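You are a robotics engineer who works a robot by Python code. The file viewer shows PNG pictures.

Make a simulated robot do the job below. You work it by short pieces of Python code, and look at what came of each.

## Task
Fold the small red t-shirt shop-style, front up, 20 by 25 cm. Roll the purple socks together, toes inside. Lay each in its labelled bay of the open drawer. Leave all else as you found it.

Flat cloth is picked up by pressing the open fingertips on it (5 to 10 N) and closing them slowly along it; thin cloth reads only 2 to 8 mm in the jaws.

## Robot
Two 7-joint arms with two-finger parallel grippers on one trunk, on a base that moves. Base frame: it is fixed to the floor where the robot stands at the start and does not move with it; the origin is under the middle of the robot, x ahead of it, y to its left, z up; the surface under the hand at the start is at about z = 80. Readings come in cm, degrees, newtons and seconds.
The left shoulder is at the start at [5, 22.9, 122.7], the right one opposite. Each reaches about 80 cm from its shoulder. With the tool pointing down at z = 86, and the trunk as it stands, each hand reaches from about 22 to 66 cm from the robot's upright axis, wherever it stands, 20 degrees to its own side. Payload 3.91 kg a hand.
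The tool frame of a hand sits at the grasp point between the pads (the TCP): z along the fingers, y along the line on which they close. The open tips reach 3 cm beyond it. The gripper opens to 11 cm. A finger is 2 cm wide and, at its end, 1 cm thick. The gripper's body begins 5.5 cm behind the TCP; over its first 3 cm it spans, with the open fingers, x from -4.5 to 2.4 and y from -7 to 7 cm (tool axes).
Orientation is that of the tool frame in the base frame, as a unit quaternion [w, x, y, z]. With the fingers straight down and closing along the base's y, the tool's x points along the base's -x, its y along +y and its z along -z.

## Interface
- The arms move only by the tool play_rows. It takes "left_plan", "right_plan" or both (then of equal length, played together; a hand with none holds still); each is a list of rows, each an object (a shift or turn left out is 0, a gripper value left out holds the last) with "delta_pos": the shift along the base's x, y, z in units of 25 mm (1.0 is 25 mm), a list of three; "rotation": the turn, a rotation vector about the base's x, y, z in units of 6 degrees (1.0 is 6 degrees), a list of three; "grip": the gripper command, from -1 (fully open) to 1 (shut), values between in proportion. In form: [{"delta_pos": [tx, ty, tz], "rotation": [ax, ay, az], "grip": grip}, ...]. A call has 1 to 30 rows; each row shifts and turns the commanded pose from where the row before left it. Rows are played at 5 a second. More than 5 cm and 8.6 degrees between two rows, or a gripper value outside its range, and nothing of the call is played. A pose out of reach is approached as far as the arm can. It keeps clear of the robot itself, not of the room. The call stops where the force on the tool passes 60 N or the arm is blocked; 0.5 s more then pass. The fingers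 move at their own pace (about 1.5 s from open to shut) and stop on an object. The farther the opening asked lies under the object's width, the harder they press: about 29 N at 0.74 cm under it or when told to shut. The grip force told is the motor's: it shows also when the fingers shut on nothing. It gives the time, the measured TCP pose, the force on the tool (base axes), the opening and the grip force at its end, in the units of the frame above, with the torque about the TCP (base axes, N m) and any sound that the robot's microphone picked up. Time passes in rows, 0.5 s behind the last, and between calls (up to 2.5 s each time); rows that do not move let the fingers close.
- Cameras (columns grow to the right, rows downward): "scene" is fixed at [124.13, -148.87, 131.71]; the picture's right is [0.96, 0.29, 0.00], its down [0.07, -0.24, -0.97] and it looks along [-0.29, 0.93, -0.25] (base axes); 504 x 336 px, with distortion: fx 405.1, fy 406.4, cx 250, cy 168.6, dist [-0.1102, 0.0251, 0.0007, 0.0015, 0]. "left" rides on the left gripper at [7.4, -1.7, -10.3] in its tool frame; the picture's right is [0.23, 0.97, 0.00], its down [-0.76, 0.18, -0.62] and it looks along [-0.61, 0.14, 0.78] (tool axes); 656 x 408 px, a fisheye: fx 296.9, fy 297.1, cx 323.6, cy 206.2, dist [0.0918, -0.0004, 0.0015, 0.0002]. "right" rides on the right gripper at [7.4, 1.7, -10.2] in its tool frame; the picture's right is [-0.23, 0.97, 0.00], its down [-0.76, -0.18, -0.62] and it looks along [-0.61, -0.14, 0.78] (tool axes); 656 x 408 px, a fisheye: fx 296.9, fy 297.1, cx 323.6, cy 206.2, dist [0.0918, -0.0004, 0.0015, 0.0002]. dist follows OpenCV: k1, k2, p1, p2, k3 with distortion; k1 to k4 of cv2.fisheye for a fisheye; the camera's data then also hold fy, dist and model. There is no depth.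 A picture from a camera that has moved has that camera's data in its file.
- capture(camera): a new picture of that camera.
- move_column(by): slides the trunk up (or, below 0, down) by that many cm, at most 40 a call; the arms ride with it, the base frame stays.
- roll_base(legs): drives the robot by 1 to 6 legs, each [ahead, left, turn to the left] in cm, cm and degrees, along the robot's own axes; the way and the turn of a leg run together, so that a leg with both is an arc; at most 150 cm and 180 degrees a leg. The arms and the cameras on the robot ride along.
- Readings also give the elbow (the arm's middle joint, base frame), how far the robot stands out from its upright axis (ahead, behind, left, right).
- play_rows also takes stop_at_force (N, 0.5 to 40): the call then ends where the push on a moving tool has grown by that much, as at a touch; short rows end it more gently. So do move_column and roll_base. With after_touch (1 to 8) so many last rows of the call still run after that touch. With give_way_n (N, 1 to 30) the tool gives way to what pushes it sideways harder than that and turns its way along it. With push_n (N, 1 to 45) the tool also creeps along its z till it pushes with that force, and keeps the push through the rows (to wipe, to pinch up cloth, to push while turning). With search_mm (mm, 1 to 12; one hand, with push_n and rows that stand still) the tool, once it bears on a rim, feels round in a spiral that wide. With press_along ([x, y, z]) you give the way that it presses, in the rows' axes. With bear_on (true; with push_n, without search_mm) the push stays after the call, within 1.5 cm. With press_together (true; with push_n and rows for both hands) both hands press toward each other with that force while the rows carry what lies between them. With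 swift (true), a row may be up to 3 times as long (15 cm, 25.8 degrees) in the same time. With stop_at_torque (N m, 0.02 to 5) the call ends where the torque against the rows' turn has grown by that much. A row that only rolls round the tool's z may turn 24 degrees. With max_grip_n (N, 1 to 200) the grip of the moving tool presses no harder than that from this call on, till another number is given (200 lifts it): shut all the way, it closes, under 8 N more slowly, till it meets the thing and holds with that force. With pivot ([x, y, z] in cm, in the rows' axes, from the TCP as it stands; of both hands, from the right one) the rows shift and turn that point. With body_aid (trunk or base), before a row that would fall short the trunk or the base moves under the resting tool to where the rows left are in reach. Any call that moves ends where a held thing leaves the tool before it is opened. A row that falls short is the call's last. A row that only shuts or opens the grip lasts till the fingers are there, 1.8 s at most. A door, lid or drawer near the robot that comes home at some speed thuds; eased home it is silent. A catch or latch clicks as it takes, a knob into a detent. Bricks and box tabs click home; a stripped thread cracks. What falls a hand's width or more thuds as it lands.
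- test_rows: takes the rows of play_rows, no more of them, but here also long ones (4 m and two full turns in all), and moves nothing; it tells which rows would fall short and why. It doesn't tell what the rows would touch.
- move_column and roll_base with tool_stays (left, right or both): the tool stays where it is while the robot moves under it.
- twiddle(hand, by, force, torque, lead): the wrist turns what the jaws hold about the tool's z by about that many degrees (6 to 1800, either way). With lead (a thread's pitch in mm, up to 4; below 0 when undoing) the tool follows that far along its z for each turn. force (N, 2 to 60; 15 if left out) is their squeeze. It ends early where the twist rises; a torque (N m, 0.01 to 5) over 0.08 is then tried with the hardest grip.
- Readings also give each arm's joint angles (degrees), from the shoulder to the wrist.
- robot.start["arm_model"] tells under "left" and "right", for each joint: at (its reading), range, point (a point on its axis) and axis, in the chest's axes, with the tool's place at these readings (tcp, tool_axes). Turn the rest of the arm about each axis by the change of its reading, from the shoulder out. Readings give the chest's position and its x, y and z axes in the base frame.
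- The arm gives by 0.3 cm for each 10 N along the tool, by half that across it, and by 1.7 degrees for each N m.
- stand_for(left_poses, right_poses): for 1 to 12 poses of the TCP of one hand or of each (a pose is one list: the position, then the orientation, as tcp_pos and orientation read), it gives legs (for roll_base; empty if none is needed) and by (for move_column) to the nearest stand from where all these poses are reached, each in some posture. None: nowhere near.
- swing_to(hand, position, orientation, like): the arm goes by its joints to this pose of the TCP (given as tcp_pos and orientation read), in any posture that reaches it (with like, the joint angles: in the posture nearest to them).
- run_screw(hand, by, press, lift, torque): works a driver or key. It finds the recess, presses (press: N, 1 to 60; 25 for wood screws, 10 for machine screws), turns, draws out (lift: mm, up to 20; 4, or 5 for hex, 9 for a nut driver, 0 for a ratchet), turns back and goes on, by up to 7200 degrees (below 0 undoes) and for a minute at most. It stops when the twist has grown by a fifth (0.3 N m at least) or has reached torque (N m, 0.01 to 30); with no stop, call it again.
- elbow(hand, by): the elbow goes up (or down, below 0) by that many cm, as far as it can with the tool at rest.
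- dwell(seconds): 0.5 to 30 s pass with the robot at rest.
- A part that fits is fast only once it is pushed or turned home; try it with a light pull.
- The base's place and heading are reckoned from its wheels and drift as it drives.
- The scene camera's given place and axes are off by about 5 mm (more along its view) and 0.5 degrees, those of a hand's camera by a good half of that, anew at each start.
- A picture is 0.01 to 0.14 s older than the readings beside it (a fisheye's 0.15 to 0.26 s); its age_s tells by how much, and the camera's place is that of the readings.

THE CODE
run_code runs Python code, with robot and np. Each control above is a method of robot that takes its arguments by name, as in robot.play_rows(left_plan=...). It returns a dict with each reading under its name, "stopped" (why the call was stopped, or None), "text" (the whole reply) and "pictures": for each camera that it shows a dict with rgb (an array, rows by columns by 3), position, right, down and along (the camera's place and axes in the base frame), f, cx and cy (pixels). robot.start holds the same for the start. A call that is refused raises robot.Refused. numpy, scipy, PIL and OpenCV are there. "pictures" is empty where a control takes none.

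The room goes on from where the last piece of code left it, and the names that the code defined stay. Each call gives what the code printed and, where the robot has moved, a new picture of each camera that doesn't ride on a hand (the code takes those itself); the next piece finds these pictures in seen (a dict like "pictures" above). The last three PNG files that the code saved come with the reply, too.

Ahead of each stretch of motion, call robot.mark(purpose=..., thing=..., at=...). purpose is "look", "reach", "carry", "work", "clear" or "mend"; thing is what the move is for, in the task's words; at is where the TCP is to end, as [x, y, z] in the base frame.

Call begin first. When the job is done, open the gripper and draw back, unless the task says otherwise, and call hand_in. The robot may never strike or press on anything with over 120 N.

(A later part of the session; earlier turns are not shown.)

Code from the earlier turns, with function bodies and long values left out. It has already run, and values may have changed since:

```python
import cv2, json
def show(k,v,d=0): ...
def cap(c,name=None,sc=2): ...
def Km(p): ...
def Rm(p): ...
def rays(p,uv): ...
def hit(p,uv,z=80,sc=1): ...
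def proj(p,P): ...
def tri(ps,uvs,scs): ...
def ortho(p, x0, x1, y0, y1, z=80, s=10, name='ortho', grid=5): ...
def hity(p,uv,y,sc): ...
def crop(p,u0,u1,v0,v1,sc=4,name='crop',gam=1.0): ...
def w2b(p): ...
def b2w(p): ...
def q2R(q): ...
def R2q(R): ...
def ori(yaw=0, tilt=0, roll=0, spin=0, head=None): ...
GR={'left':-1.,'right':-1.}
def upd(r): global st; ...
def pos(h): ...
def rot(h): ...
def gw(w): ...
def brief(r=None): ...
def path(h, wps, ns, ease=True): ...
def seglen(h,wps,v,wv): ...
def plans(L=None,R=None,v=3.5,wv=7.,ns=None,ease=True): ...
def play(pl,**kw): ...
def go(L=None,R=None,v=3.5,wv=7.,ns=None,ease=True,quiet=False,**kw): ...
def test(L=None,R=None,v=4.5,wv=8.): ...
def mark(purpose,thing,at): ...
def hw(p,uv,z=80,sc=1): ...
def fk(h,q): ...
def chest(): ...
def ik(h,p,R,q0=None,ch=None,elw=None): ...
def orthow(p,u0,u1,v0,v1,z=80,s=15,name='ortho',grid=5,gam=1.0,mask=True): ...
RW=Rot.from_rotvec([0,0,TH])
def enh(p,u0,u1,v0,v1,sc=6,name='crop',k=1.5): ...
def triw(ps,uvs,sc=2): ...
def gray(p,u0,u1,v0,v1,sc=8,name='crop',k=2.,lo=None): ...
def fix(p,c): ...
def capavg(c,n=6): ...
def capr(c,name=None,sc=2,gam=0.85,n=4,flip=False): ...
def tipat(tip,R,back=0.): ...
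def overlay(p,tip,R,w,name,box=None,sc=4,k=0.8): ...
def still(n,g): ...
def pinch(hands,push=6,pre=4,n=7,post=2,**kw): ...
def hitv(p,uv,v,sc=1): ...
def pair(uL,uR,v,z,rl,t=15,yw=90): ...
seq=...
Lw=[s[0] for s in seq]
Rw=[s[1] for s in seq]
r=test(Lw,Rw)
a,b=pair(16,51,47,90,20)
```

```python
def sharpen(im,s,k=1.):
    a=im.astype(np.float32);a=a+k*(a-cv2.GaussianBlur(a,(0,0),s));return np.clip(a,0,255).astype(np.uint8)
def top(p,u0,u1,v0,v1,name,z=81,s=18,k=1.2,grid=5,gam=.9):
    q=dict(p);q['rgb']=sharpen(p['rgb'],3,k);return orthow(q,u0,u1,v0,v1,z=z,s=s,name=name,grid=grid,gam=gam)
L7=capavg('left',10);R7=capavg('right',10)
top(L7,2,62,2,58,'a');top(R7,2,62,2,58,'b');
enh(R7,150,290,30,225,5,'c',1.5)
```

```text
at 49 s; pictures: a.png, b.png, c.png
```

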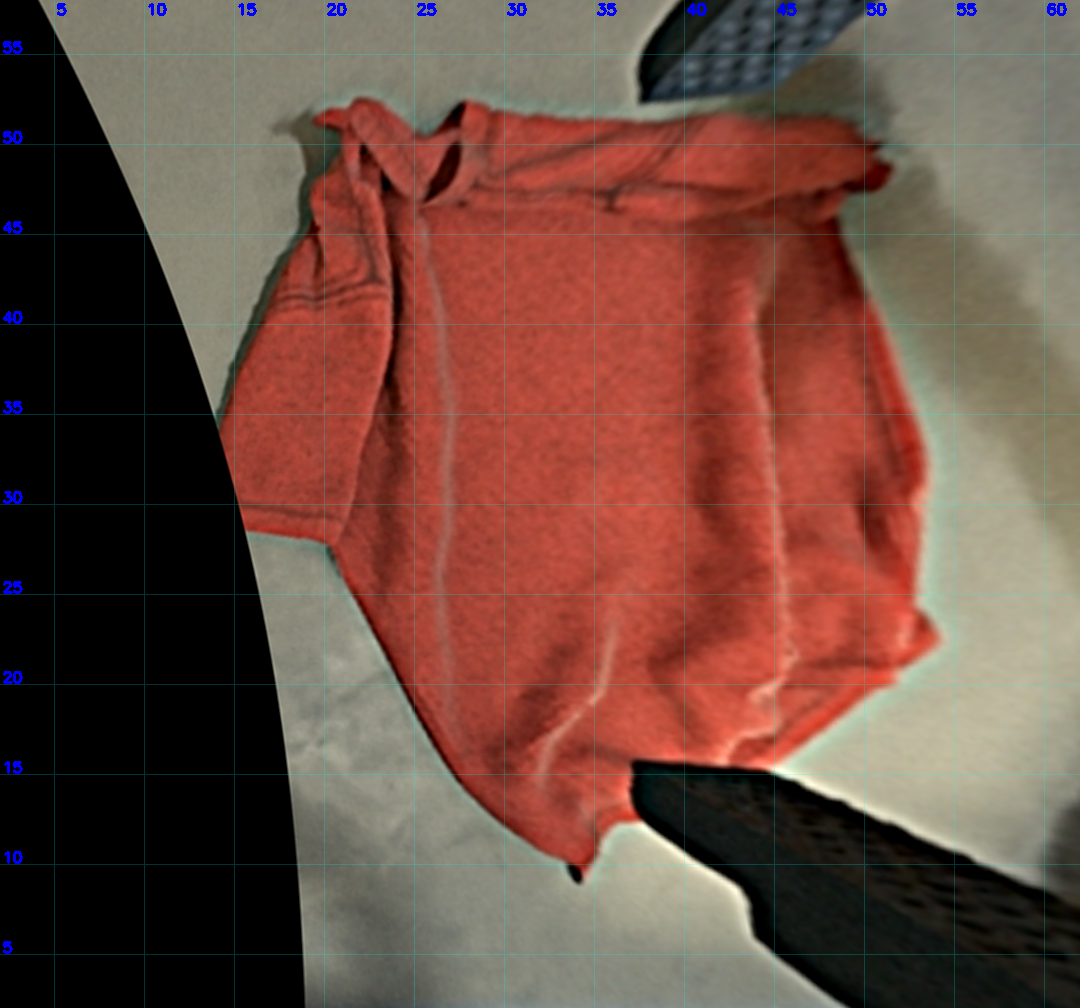

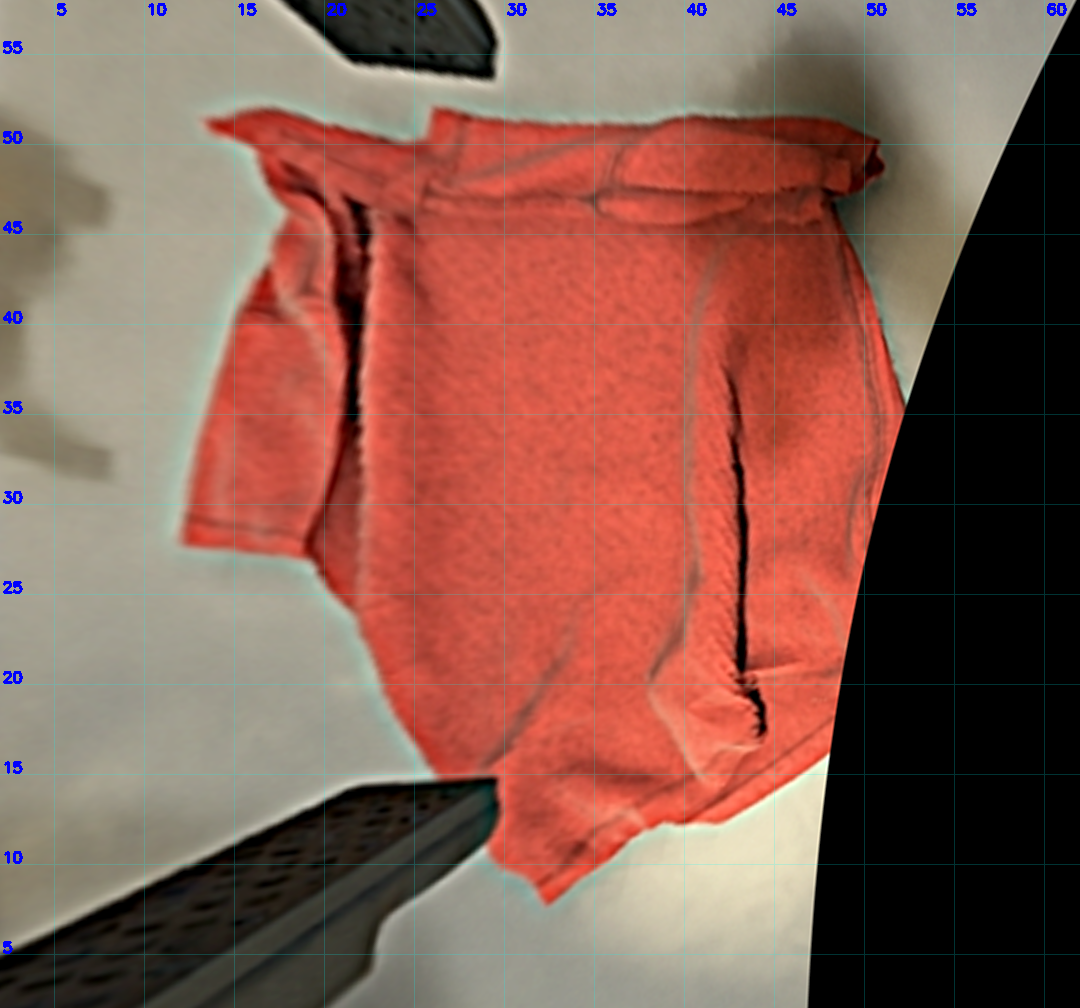

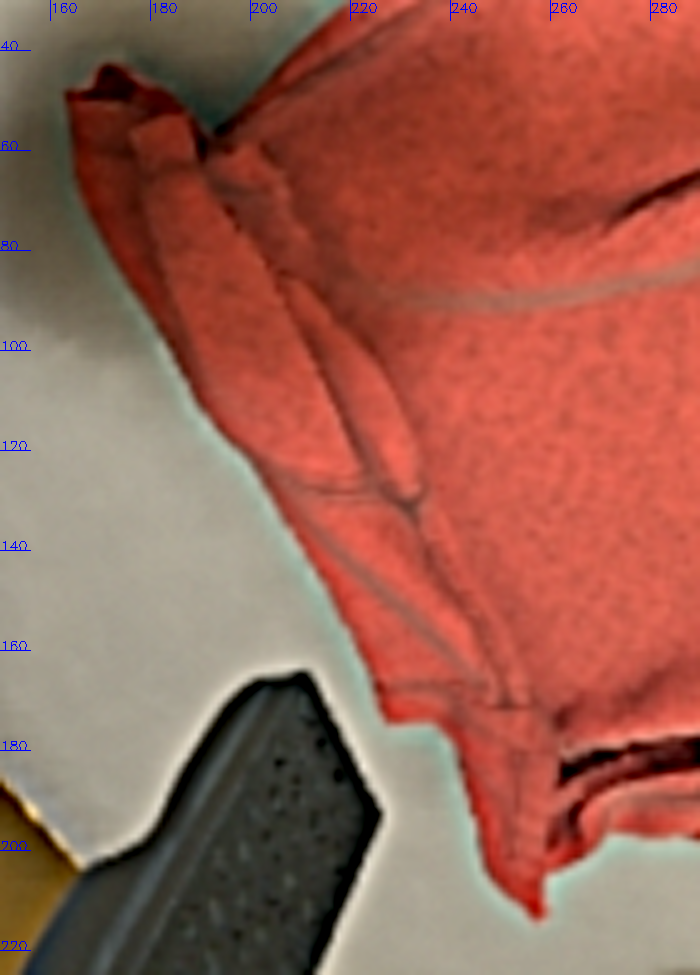

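```python
L7=capavg('left',20);R7=capavg('right',20)
enh(L7,300,500,0,150,6,'a',2.0)
top(R7,28,56,38,56,'b',z=81.5,s=40,k=2.,grid=2)
for n,(a,b) in dict(lsh=((822,168),(590,372)),rsh=((815,318),(464,262)),collar=((962,162),(516,427)),hemL=((362,207),(951,191)),slv=((630,70),(735,347)),neckR=((918,254),(455,348)),rslv=((765,428),(343,88))).items():
    print(n,triw([L7,R7],[a,b]))
```

```text
lsh (array([22.26, 40.52, 83.76]), [array([-8., -4.]), array([-6.,  2.])])
rsh (array([35.53, 46.47, 82.05]), [array([-2., -1.]), array([-2.,  0.])])
collar (array([18.36, 48.76, 85.14]), [array([-3., -2.]), array([-2.,  1.])])
hemL (array([33.49,  9.36, 82.41]), [array([-9.,  1.]), array([-9., -1.])])
slv (array([20.02, 27.43, 81.76]), [array([-7., -2.]), array([-5.,  0.])])
neckR (array([27.14, 51.4 , 82.17]), [array([-2., -2.]), array([-2.,  1.])])
rslv (array([51.02, 48.32, 81.4 ]), [array([1., 0.]), array([ 2., -2.])])
at 49 s; pictures: a.png, b.png
```

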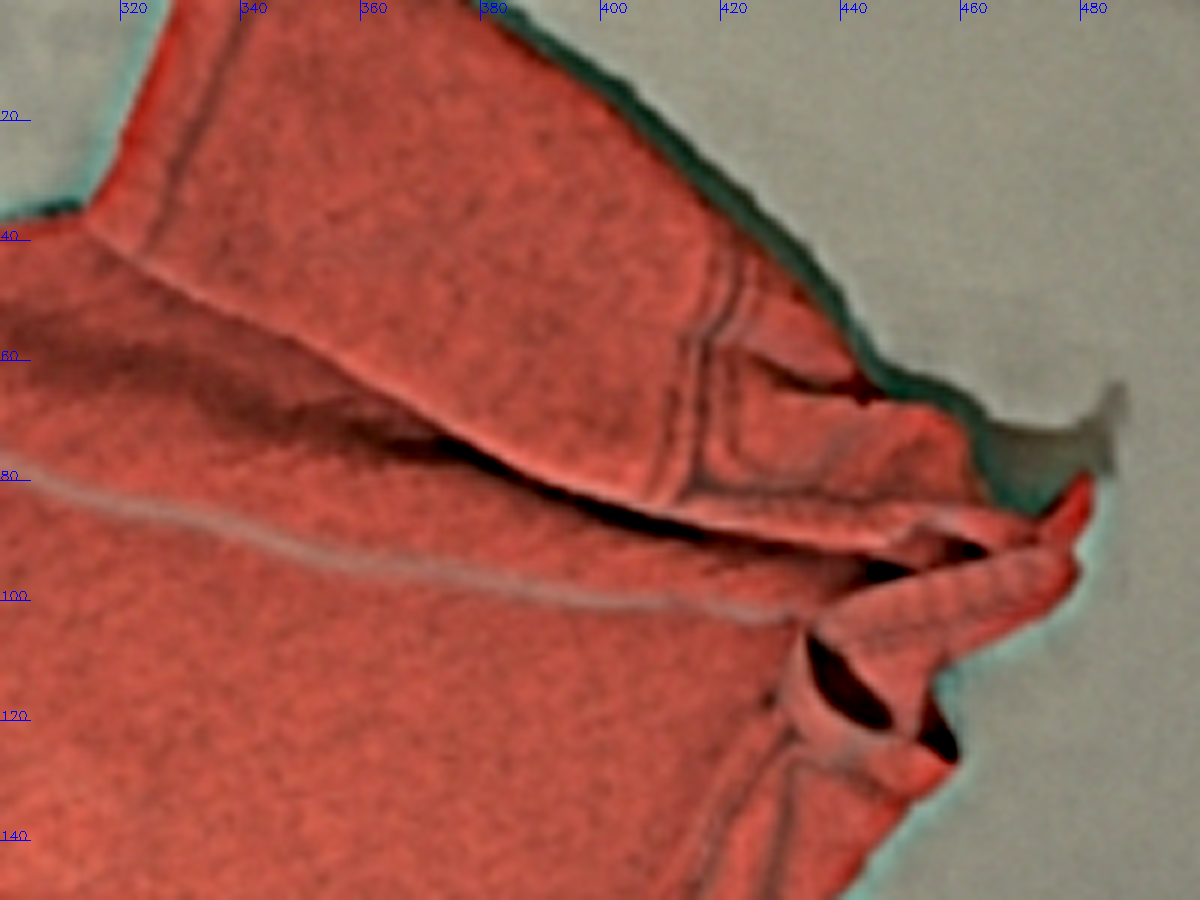

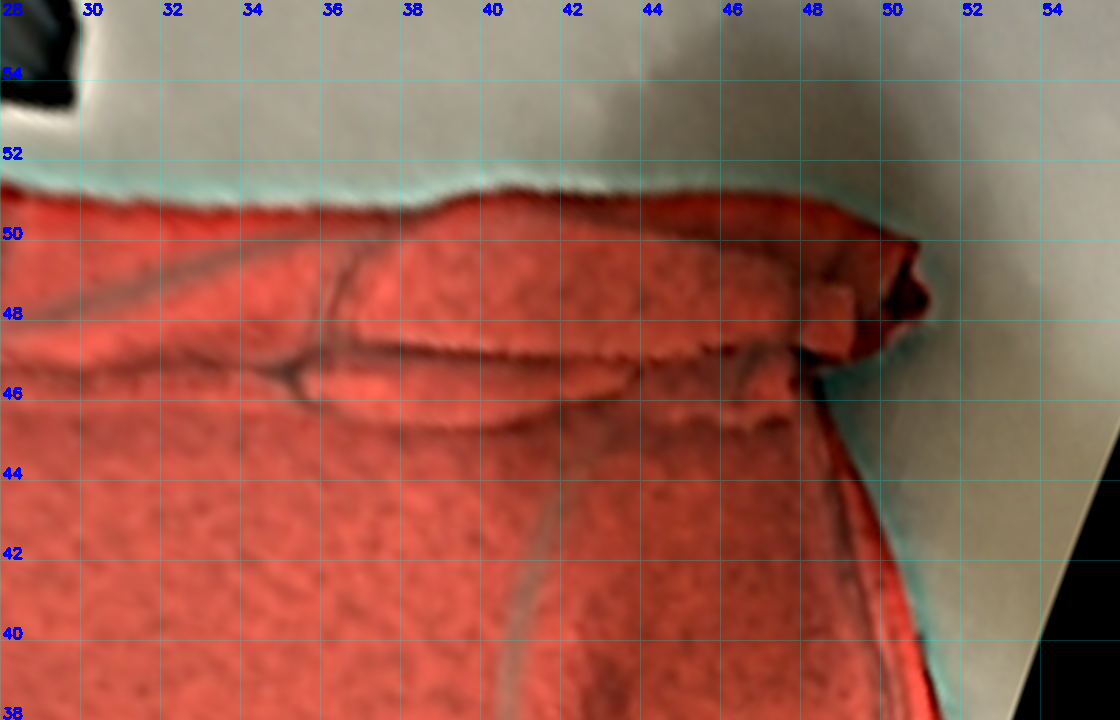

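```python
RL=ori(35,0);RR=ori(25,0)
tL=np.array([33.3,11.3,80]);tR=np.array([52.3,23.2,80])
Lw=[(tipat(tL,RL,10),RL,gw(5))];Rw=[(tipat(tR,RR,10),RR,gw(5))]
r=test(Lw,Rw)
if 'every row' in r['text']:
    mark('reach','red t-shirt hem corners',tipat(tL,RL))
    go(L=Lw,R=Rw,wv=8)
    L8=capavg('left');R8=capavg('right')
    overlay(L8,tL,RL,4,'a');overlay(R8,tR,RR,4,'b')
```

```text
every row is in reach
left [33.4  11.27 92.99] z-axis [ 0.  0. -1.] F [-0.3, -1.4, 0.8] w 5.19 gf 0.1 q [  58   16  -80  113   61 -101  127] el [  3.73  10.38 107.  ]
right [52.14 23.18 92.95] z-axis [-0.  0. -1.] F [0.3, -0.3, 0.1] w 5.16 gf 0.1 q [ 60  43 -72 103  69 -92  30] el [ 75.89   4.52 111.41]
t 52.8 base [ 32.9  -20.82] -1.3 chest z 122.75
  > left joints allow a turn about the tool's z of: [310.0, -50.0]
  > right joints allow a turn about the tool's z of: [150.0, -200.0]
at 53 s; pictures: scene, a.png, b.png
```

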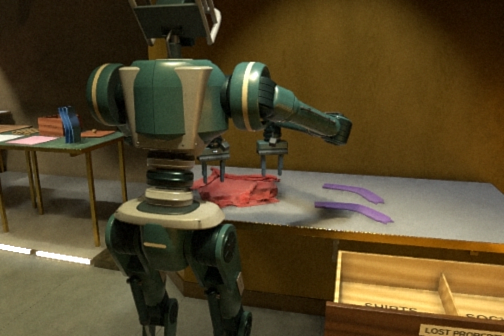

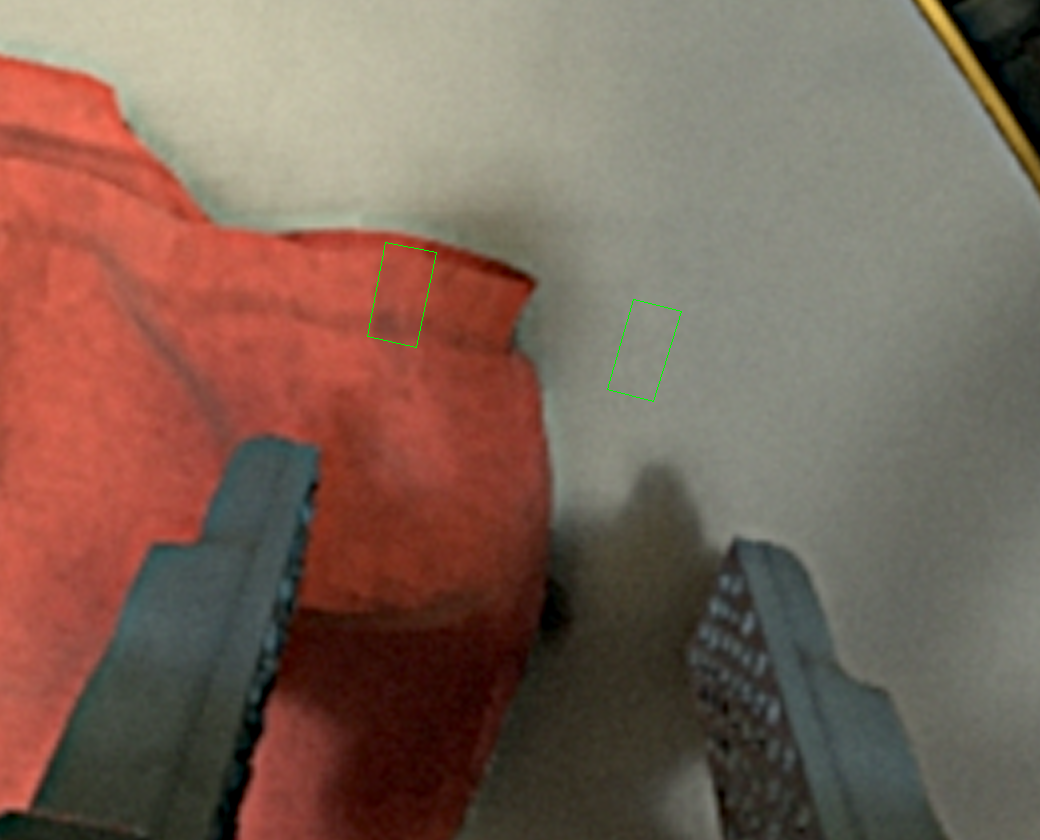

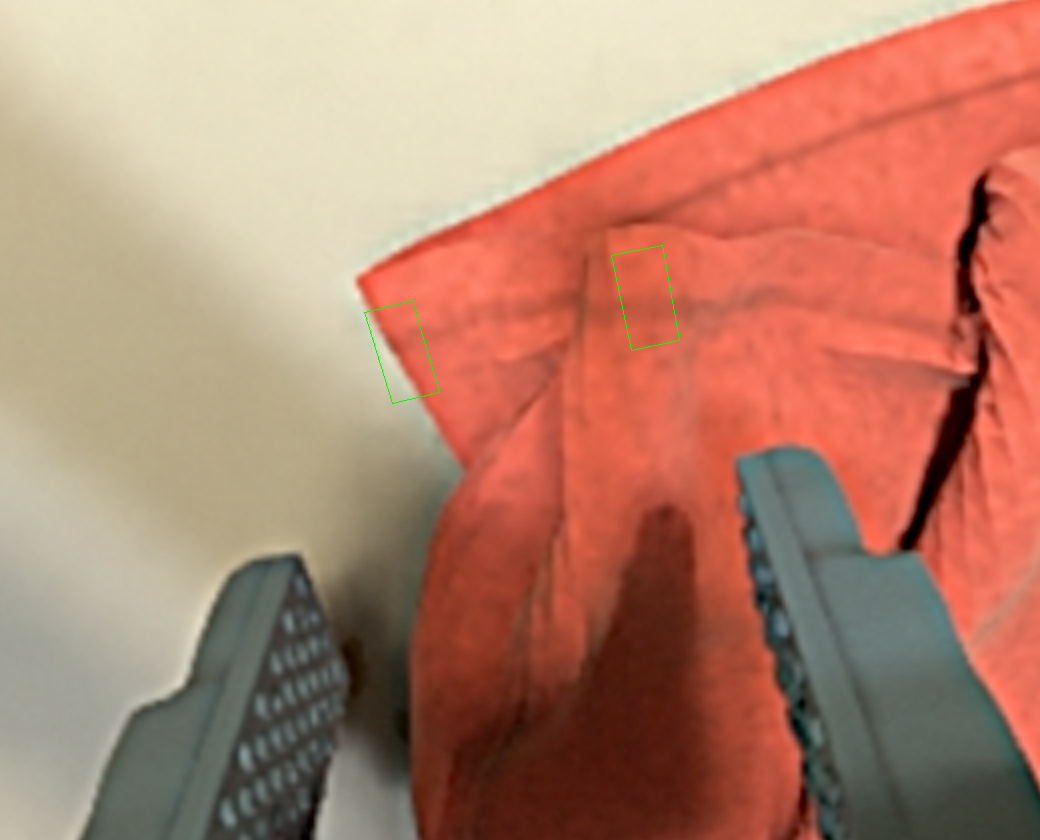

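```python
top(L8,24,44,4,22,'a',z=81.5,s=45,grid=1,k=1.5);top(R8,42,60,14,34,'b',z=80.8,s=45,grid=1,k=1.5)
c=proj(L8,w2b(tL))[0];u0,v0=int(c[0]-130),max(0,int(c[1]-80))
print(triw([L8,R7,L7],[((u0+536/4)*2,(v0+280/4)*2),(951,191),(368,211)]))
```

```text
(array([33.97,  9.85, 82.66]), [array([12.,  4.]), array([-13.,  -4.]), array([-10.,   5.])])
at 53 s; pictures: a.png, b.png
```

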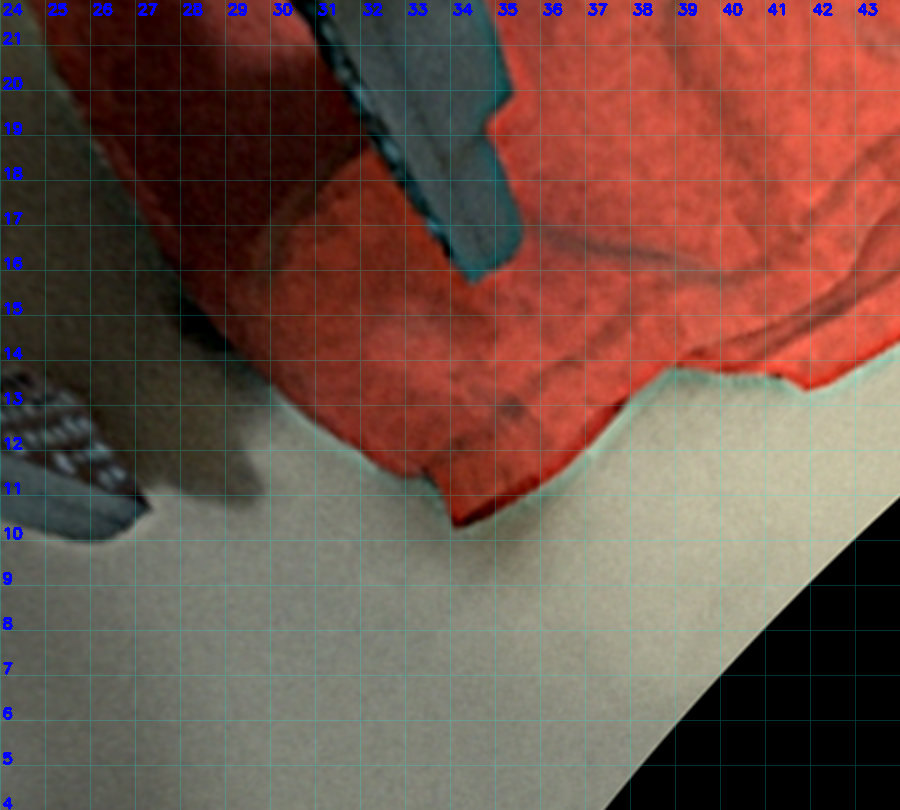

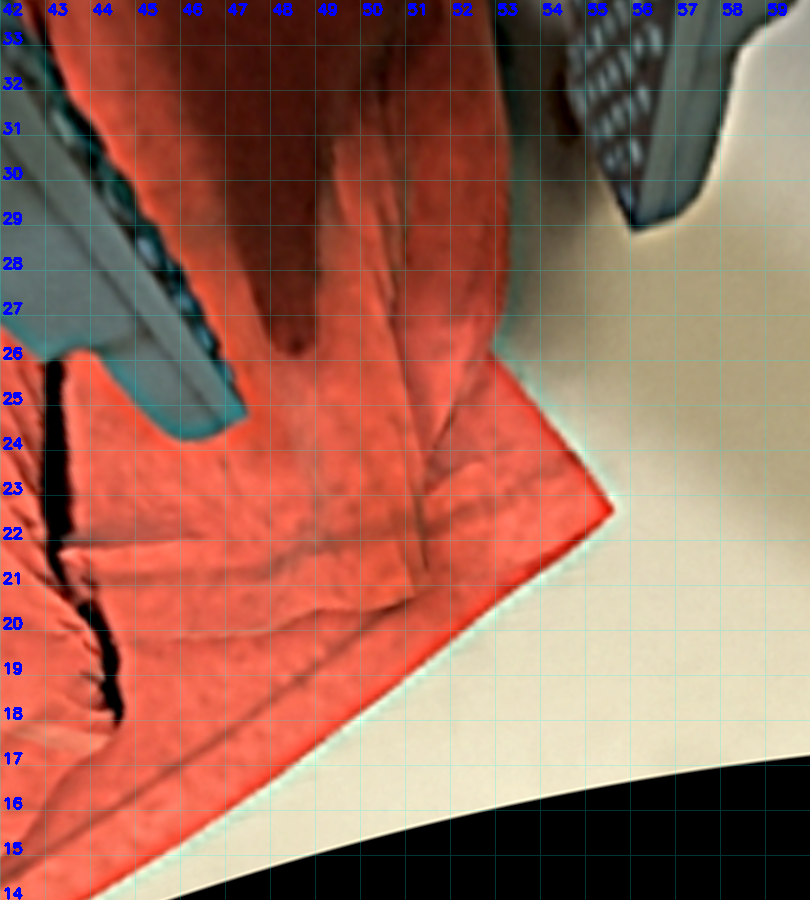

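```python
RL=ori(35,0);RR=ori(10,0)
tL=np.array([34.1,12.0,80]);tR=np.array([51.1,22.0,80])
mark('reach','red t-shirt hem corners',tipat(tL,RL))
go(L=[(tipat(tL,RL,4),RL,gw(4.2)),(tipat(tL,RL,1.0),RL,gw(4.2))],R=[(tipat(tR,RR,4),RR,gw(3.6)),(tipat(tR,RR,1.0),RR,gw(3.6))],v=2)
pinch(['left','right'],push=3,pre=2,n=5,post=2)
L9=capr('left');R9=capr('right')
```

```text
left [34.08 12.   83.93] z-axis [ 0.  0. -1.] F [-0.5, -1.0, 1.2] w 4.38 gf 0.1 q [ 52  15 -87 102  52 -90 121] el [  4.21   8.54 104.01]
right [51.14 21.9  83.98] z-axis [-0.  0. -1.] F [0.2, -0.2, 0.3] w 3.57 gf 0.1 q [ 52  40 -75  97  60 -83  45] el [ 74.43   3.38 107.6 ]
t 54.3 base [ 32.9  -20.82] -1.3 chest z 122.74
  > left joints allow a turn about the tool's z of: [310.0, -80.0]
  > right joints allow a turn about the tool's z of: [170.0, -220.0]
left [34.09 11.99 83.5 ] z-axis [ 0. -0. -1.] F [0.1, -1.1, 3.0] w 0.3 gf 29.0 q [ 51  15 -87 101  52 -90 121] el [  4.3    8.36 103.81]
right [51.1  21.91 83.13] z-axis [-0.01  0.   -1.  ] F [-0.8, -0.5, 3.3] w 0.72 gf 2.3 q [ 51  39 -76  96  60 -82  44] el [ 74.32   3.3  107.31]
t 66.6 base [ 32.9  -20.83] -1.3 chest z 122.74
  > left joints allow a turn about the tool's z of: [310.0, -80.0]
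  > right joints allow a turn about the tool's z of: [170.0, -220.0]
at 67 s; pictures: scene, left.png, right.png
```

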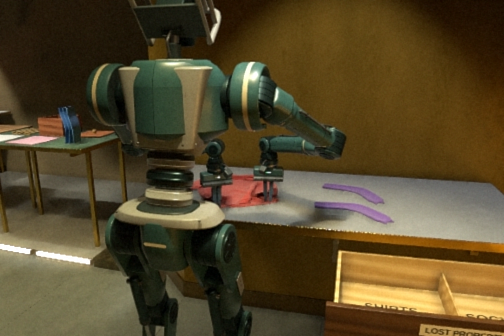

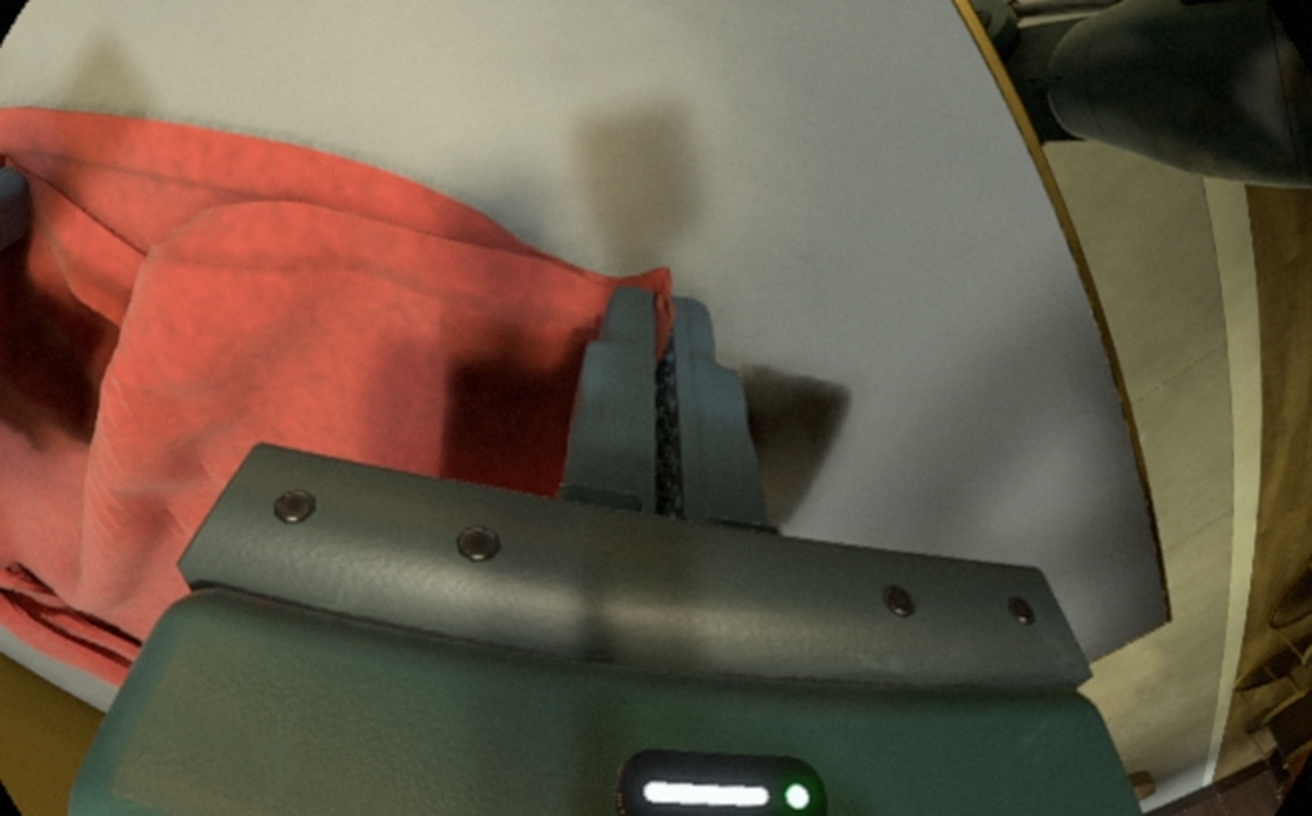

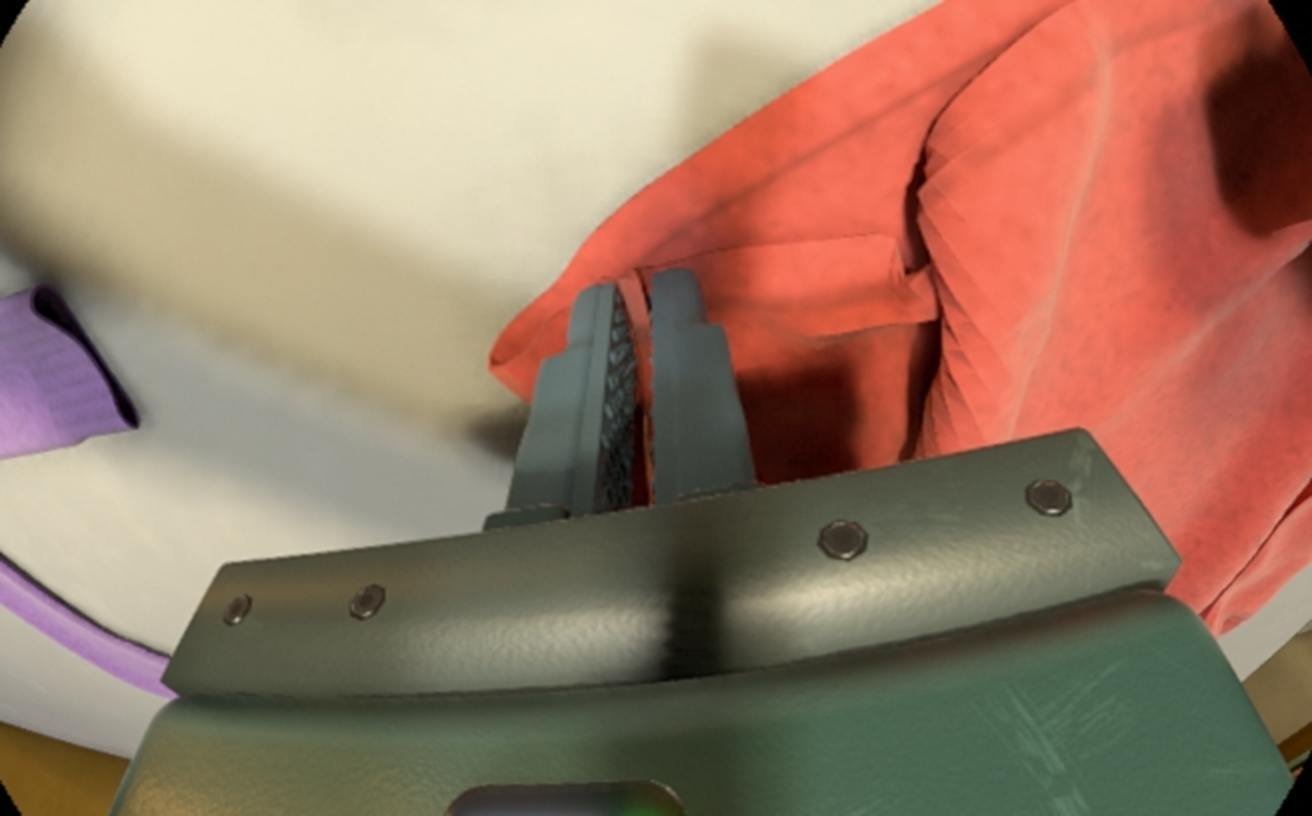

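```python
print(GR)
mark('work','red t-shirt',[30,16,92])
Lw=[([34.1,12,84.2],RL,1),([32,15,93],ori(28,0,-5),1)];Rw=[([51.1,21.9,83.8],RR,1),([53,24,93],ori(15,0,5),1)]
go(L=Lw,R=Rw,ns=[3,5])
L10=capr('left');R10=capr('right')
```

```text
{'left': 1.0, 'right': 1.0}
left [31.92 15.02 92.96] z-axis [ 0.07  0.04 -1.  ] F [-0.2, -1.1, 0.3] w 0.3 gf 29.2 q [ 60  21 -79 111  61 -94 114] el [  1.    10.31 108.3 ]
right [53.03 24.   92.96] z-axis [-0.08 -0.02 -1.  ] F [0.1, -0.1, -0.1] w 0.3 gf 24.9 q [ 59  44 -68 100  72 -90  36] el [ 76.46   3.77 111.21]
t 68.7 base [ 32.9  -20.83] -1.3 chest z 122.85
  > left joints allow a turn about the tool's z of: [290.0, -70.0]
  > right joints allow a turn about the tool's z of: [140.0, -210.0]
at 69 s; pictures: scene, left.png, right.png
```

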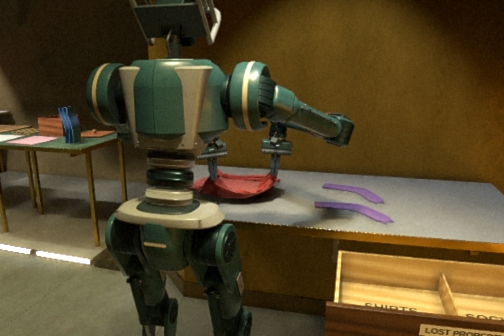

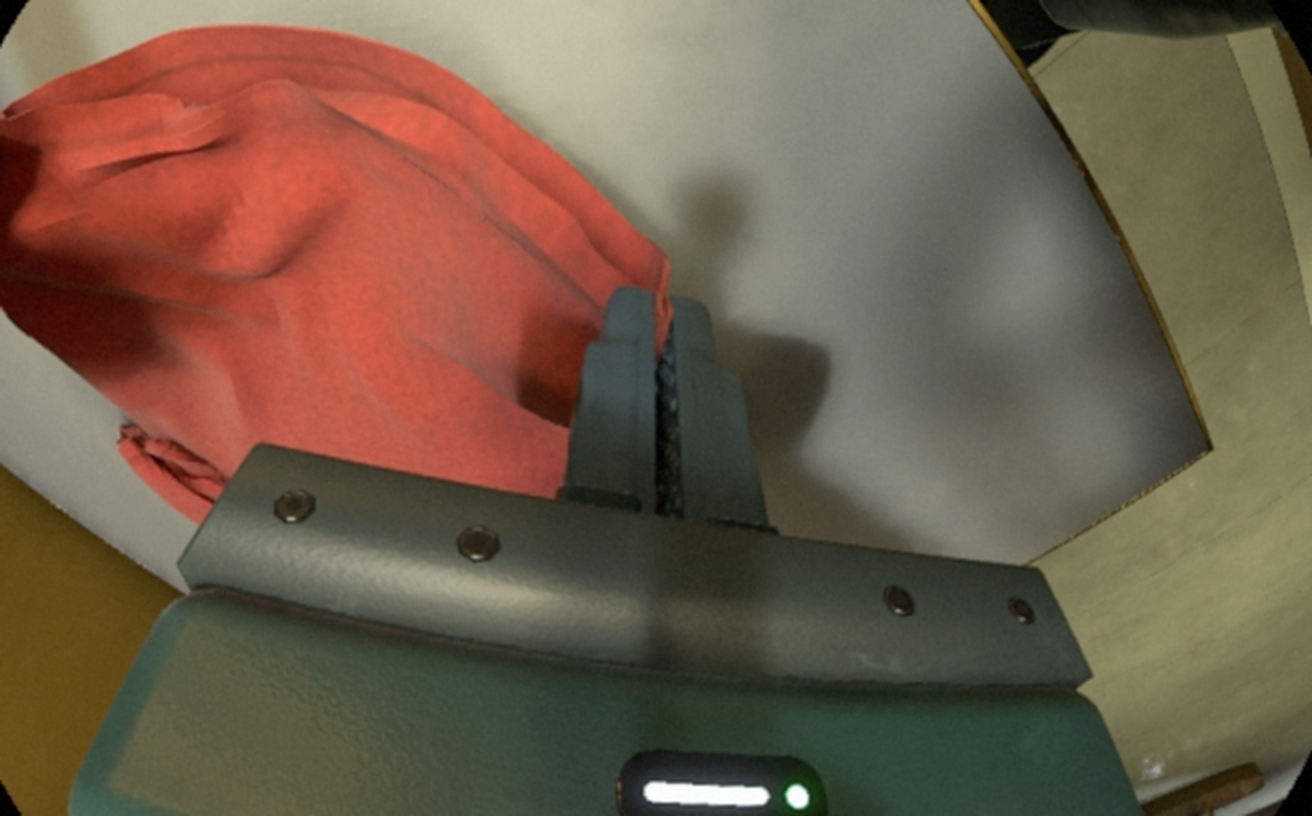

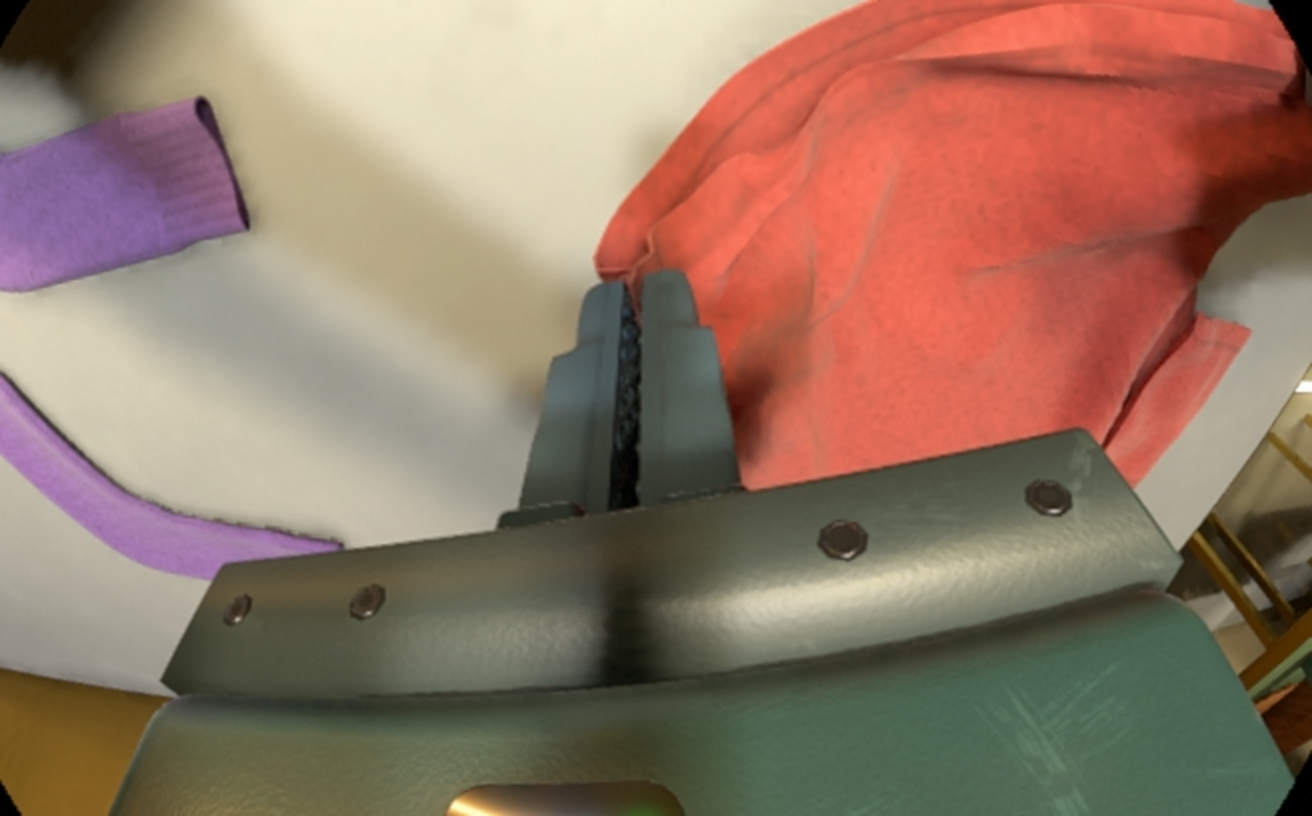

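```python
def pr(uL,uR,v,z,t=0,lean=0,yw=0,vR=None):
    a=ori(-yw,t,-lean);b=ori(yw,t,lean)
    return (tipat([uL,v,z],a),a),(tipat([uR,v if vR is None else vR,z],b),b)
seq=[pr(25,50,30,108,10,15,vR=34),pr(20.5,46.5,45,128,28,28)]
Lw=[s[0] for s in seq];Rw=[s[1] for s in seq]
r=test(Lw,Rw)
if 'every row' in r['text']:
    mark('work','red t-shirt',Lw[-1][0])
    go(L=Lw,R=Rw,v=3.2)
    L11=capr('left');R11=capr('right');S11=capavg('scene',3);enh(S11,170,330,50,210,6,'sc',.7)
```

```text
every row is in reach
left [ 19.29  43.63 130.35] z-axis [ 0.41  0.47 -0.78] F [-0.1, 0.7, -0.4] w 0.3 gf 28.9 q [ 97  23 -53  58  79 -89  42] el [ -0.25  13.29 127.6 ]
right [ 47.69  43.66 130.31] z-axis [-0.42  0.47 -0.78] F [-0.5, 0.5, 1.4] w 0.3 gf 24.9 q [ 97  21 -51  56  77 -89  39] el [ 65.81  12.62 127.41]
t 72.7 base [ 32.9  -20.83] -1.3 chest z 122.64
  > left joints allow a turn about the tool's z of: [210.0, -130.0]
  > right joints allow a turn about the tool's z of: [130.0, -210.0]
at 77 s; pictures: scene, left.png, right.png, sc.png
```

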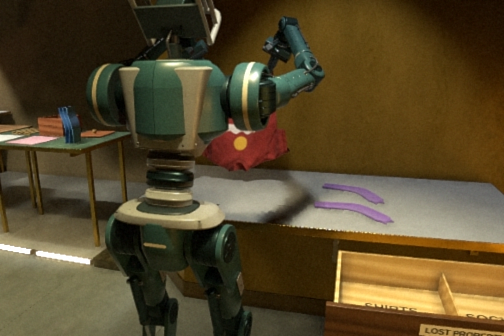

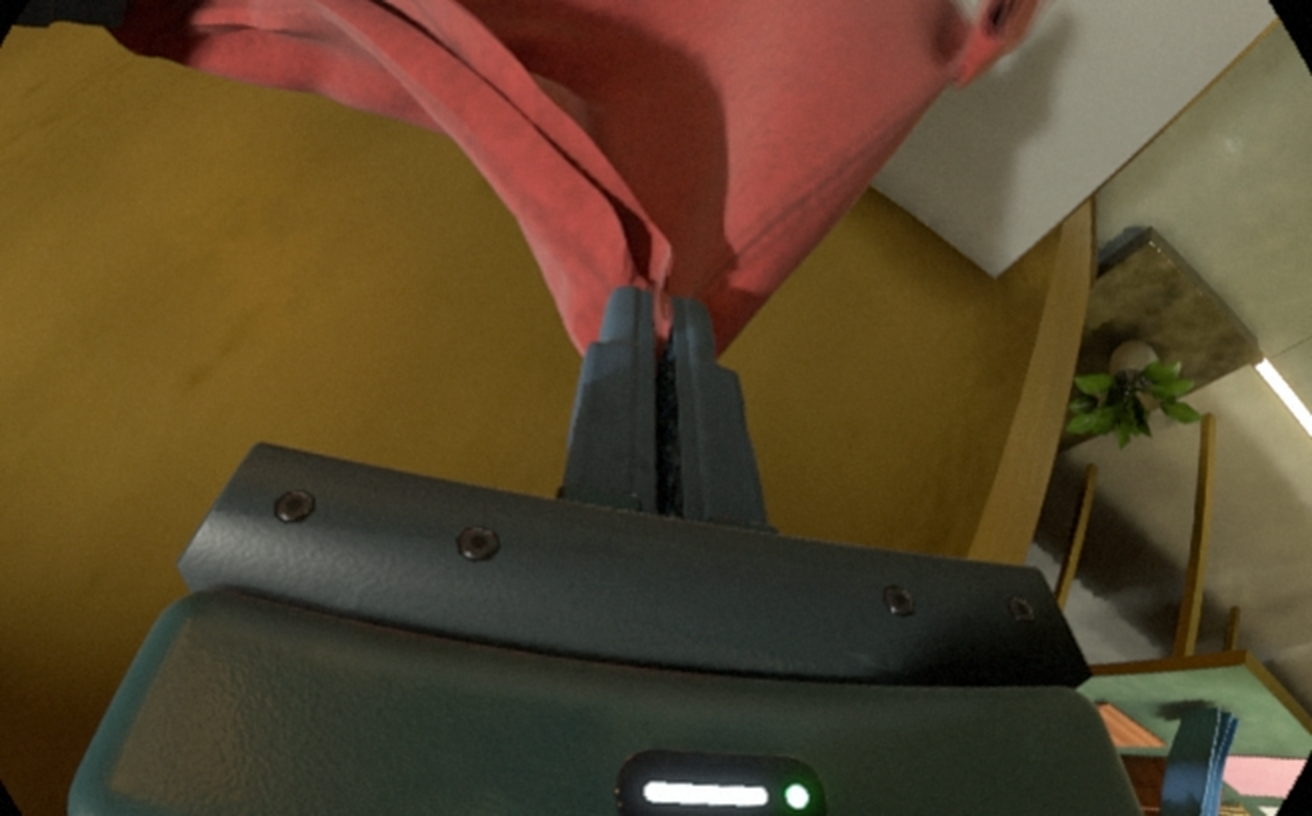

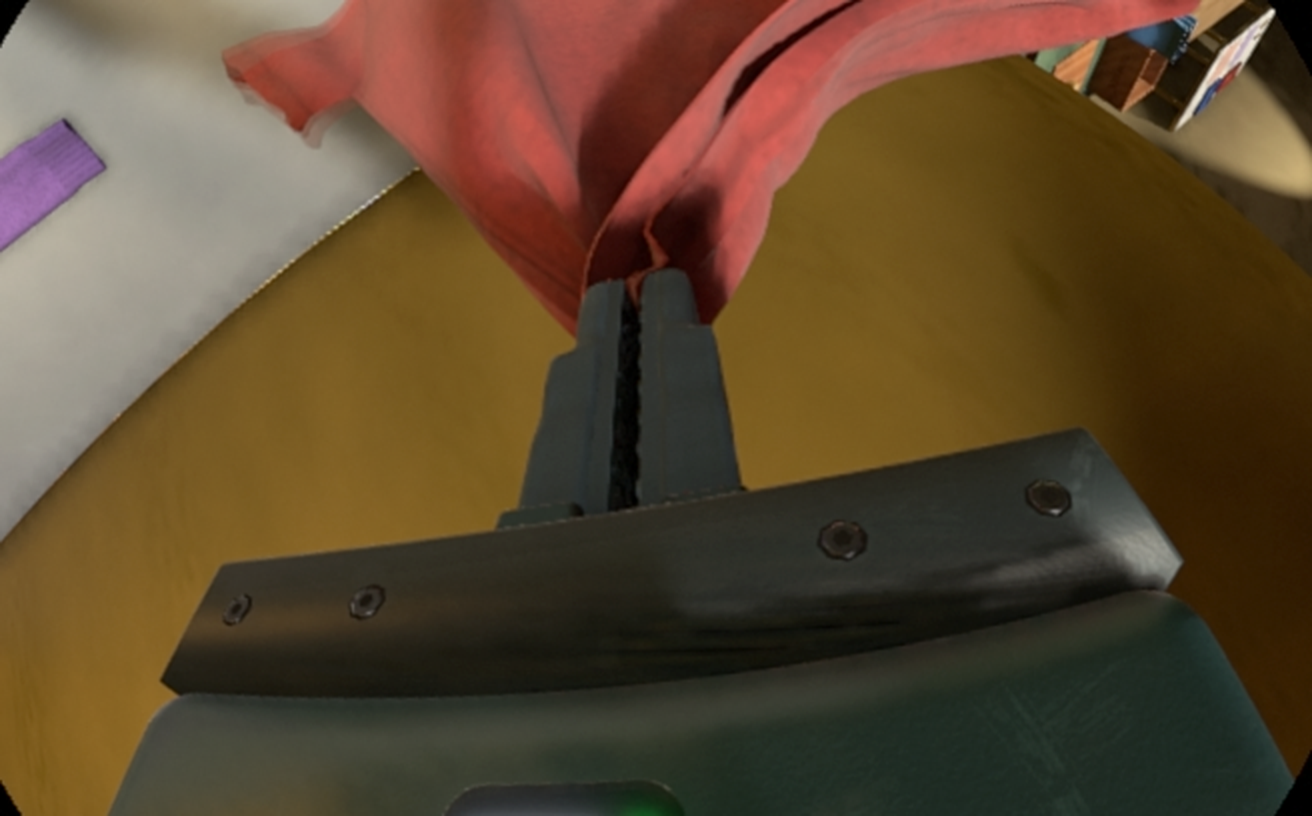

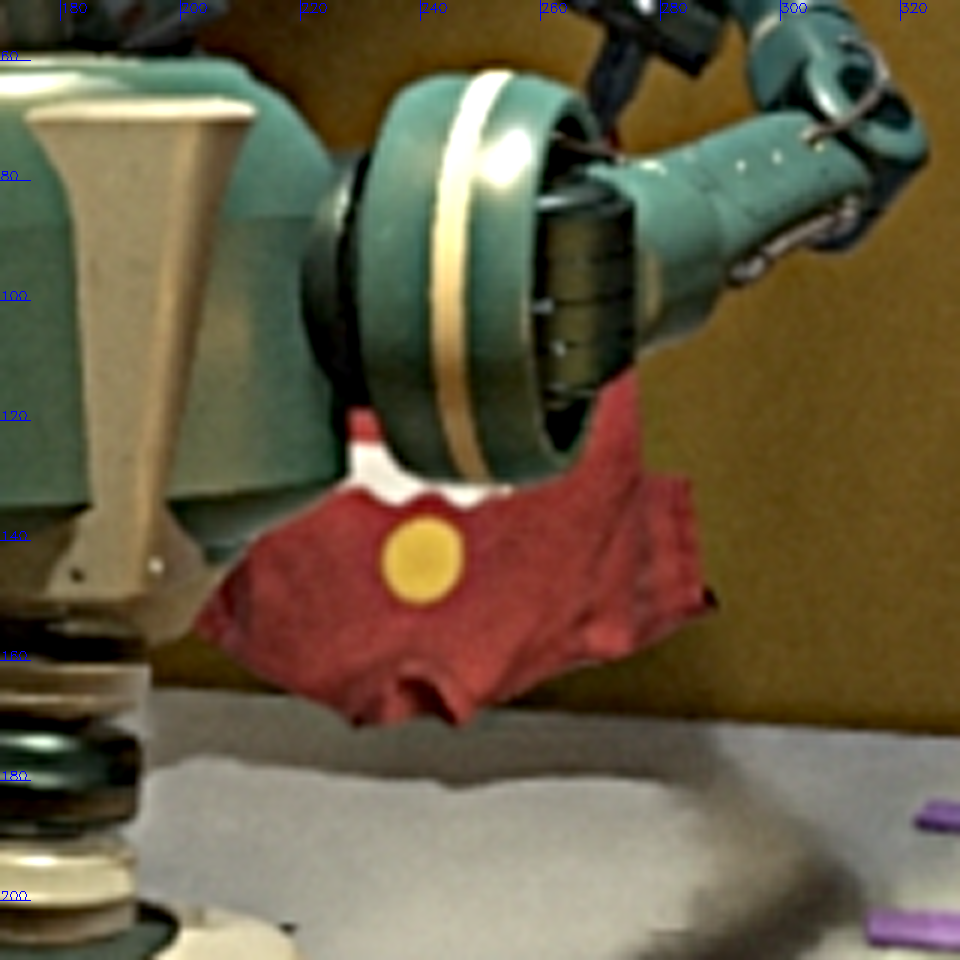

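```python
a,b=pr(17.0,50.0,45,128,28,28)
mark('work','red t-shirt',a[0])
go(L=[a],R=[b],ns=[12],ease=False,stop_at_force=2.5)
def tip(h): return pos(h)+RW.inv().apply(rot(h).apply([0,0,3]))
print(tip('left'),tip('right'))
S12=capavg('scene',3);print(hitv(S12,[(229,170),(248,170),(288,150),(284,130)],45))
L12=capr('left',n=2);R12=capr('right',n=2)
```

```text
STOPPED stopped in row 11 (right hand): the force on the tool changed by as much as was asked; the commanded pose now lies on the row's line, as far along as the tool got
left [ 16.88  43.67 130.26] z-axis [ 0.42  0.47 -0.78] F [2.3, 0.1, -0.5] w 0.3 gf 29.1 q [ 97  26 -52  59  80 -89  39] el [ -1.46  12.85 127.22]
right [ 50.23  43.56 130.24] z-axis [-0.42  0.47 -0.78] F [-2.3, -0.2, -0.2] w 0.3 gf 24.8 q [ 96  23 -50  56  78 -90  37] el [ 67.19  12.26 127.09]
t 79.2 base [ 32.9  -20.82] -1.3 chest z 122.64
  > left joints allow a turn about the tool's z of: [210.0, -130.0]
  > right joints allow a turn about the tool's z of: [140.0, -210.0]
  > stopped in row 11 (right hand): the force on the tool changed by as much as was asked; the commanded pose now lies on the row's line, as far along as the tool got
[ 18.14  45.07 127.93] [ 48.96  44.97 127.91]
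[[ 26.76  45.    86.14]
 [ 35.44  45.    86.7 ]
 [ 52.84  45.    96.5 ]
 [ 50.97  45.   104.9 ]]
at 81 s; pictures: scene, left.png, right.png
```

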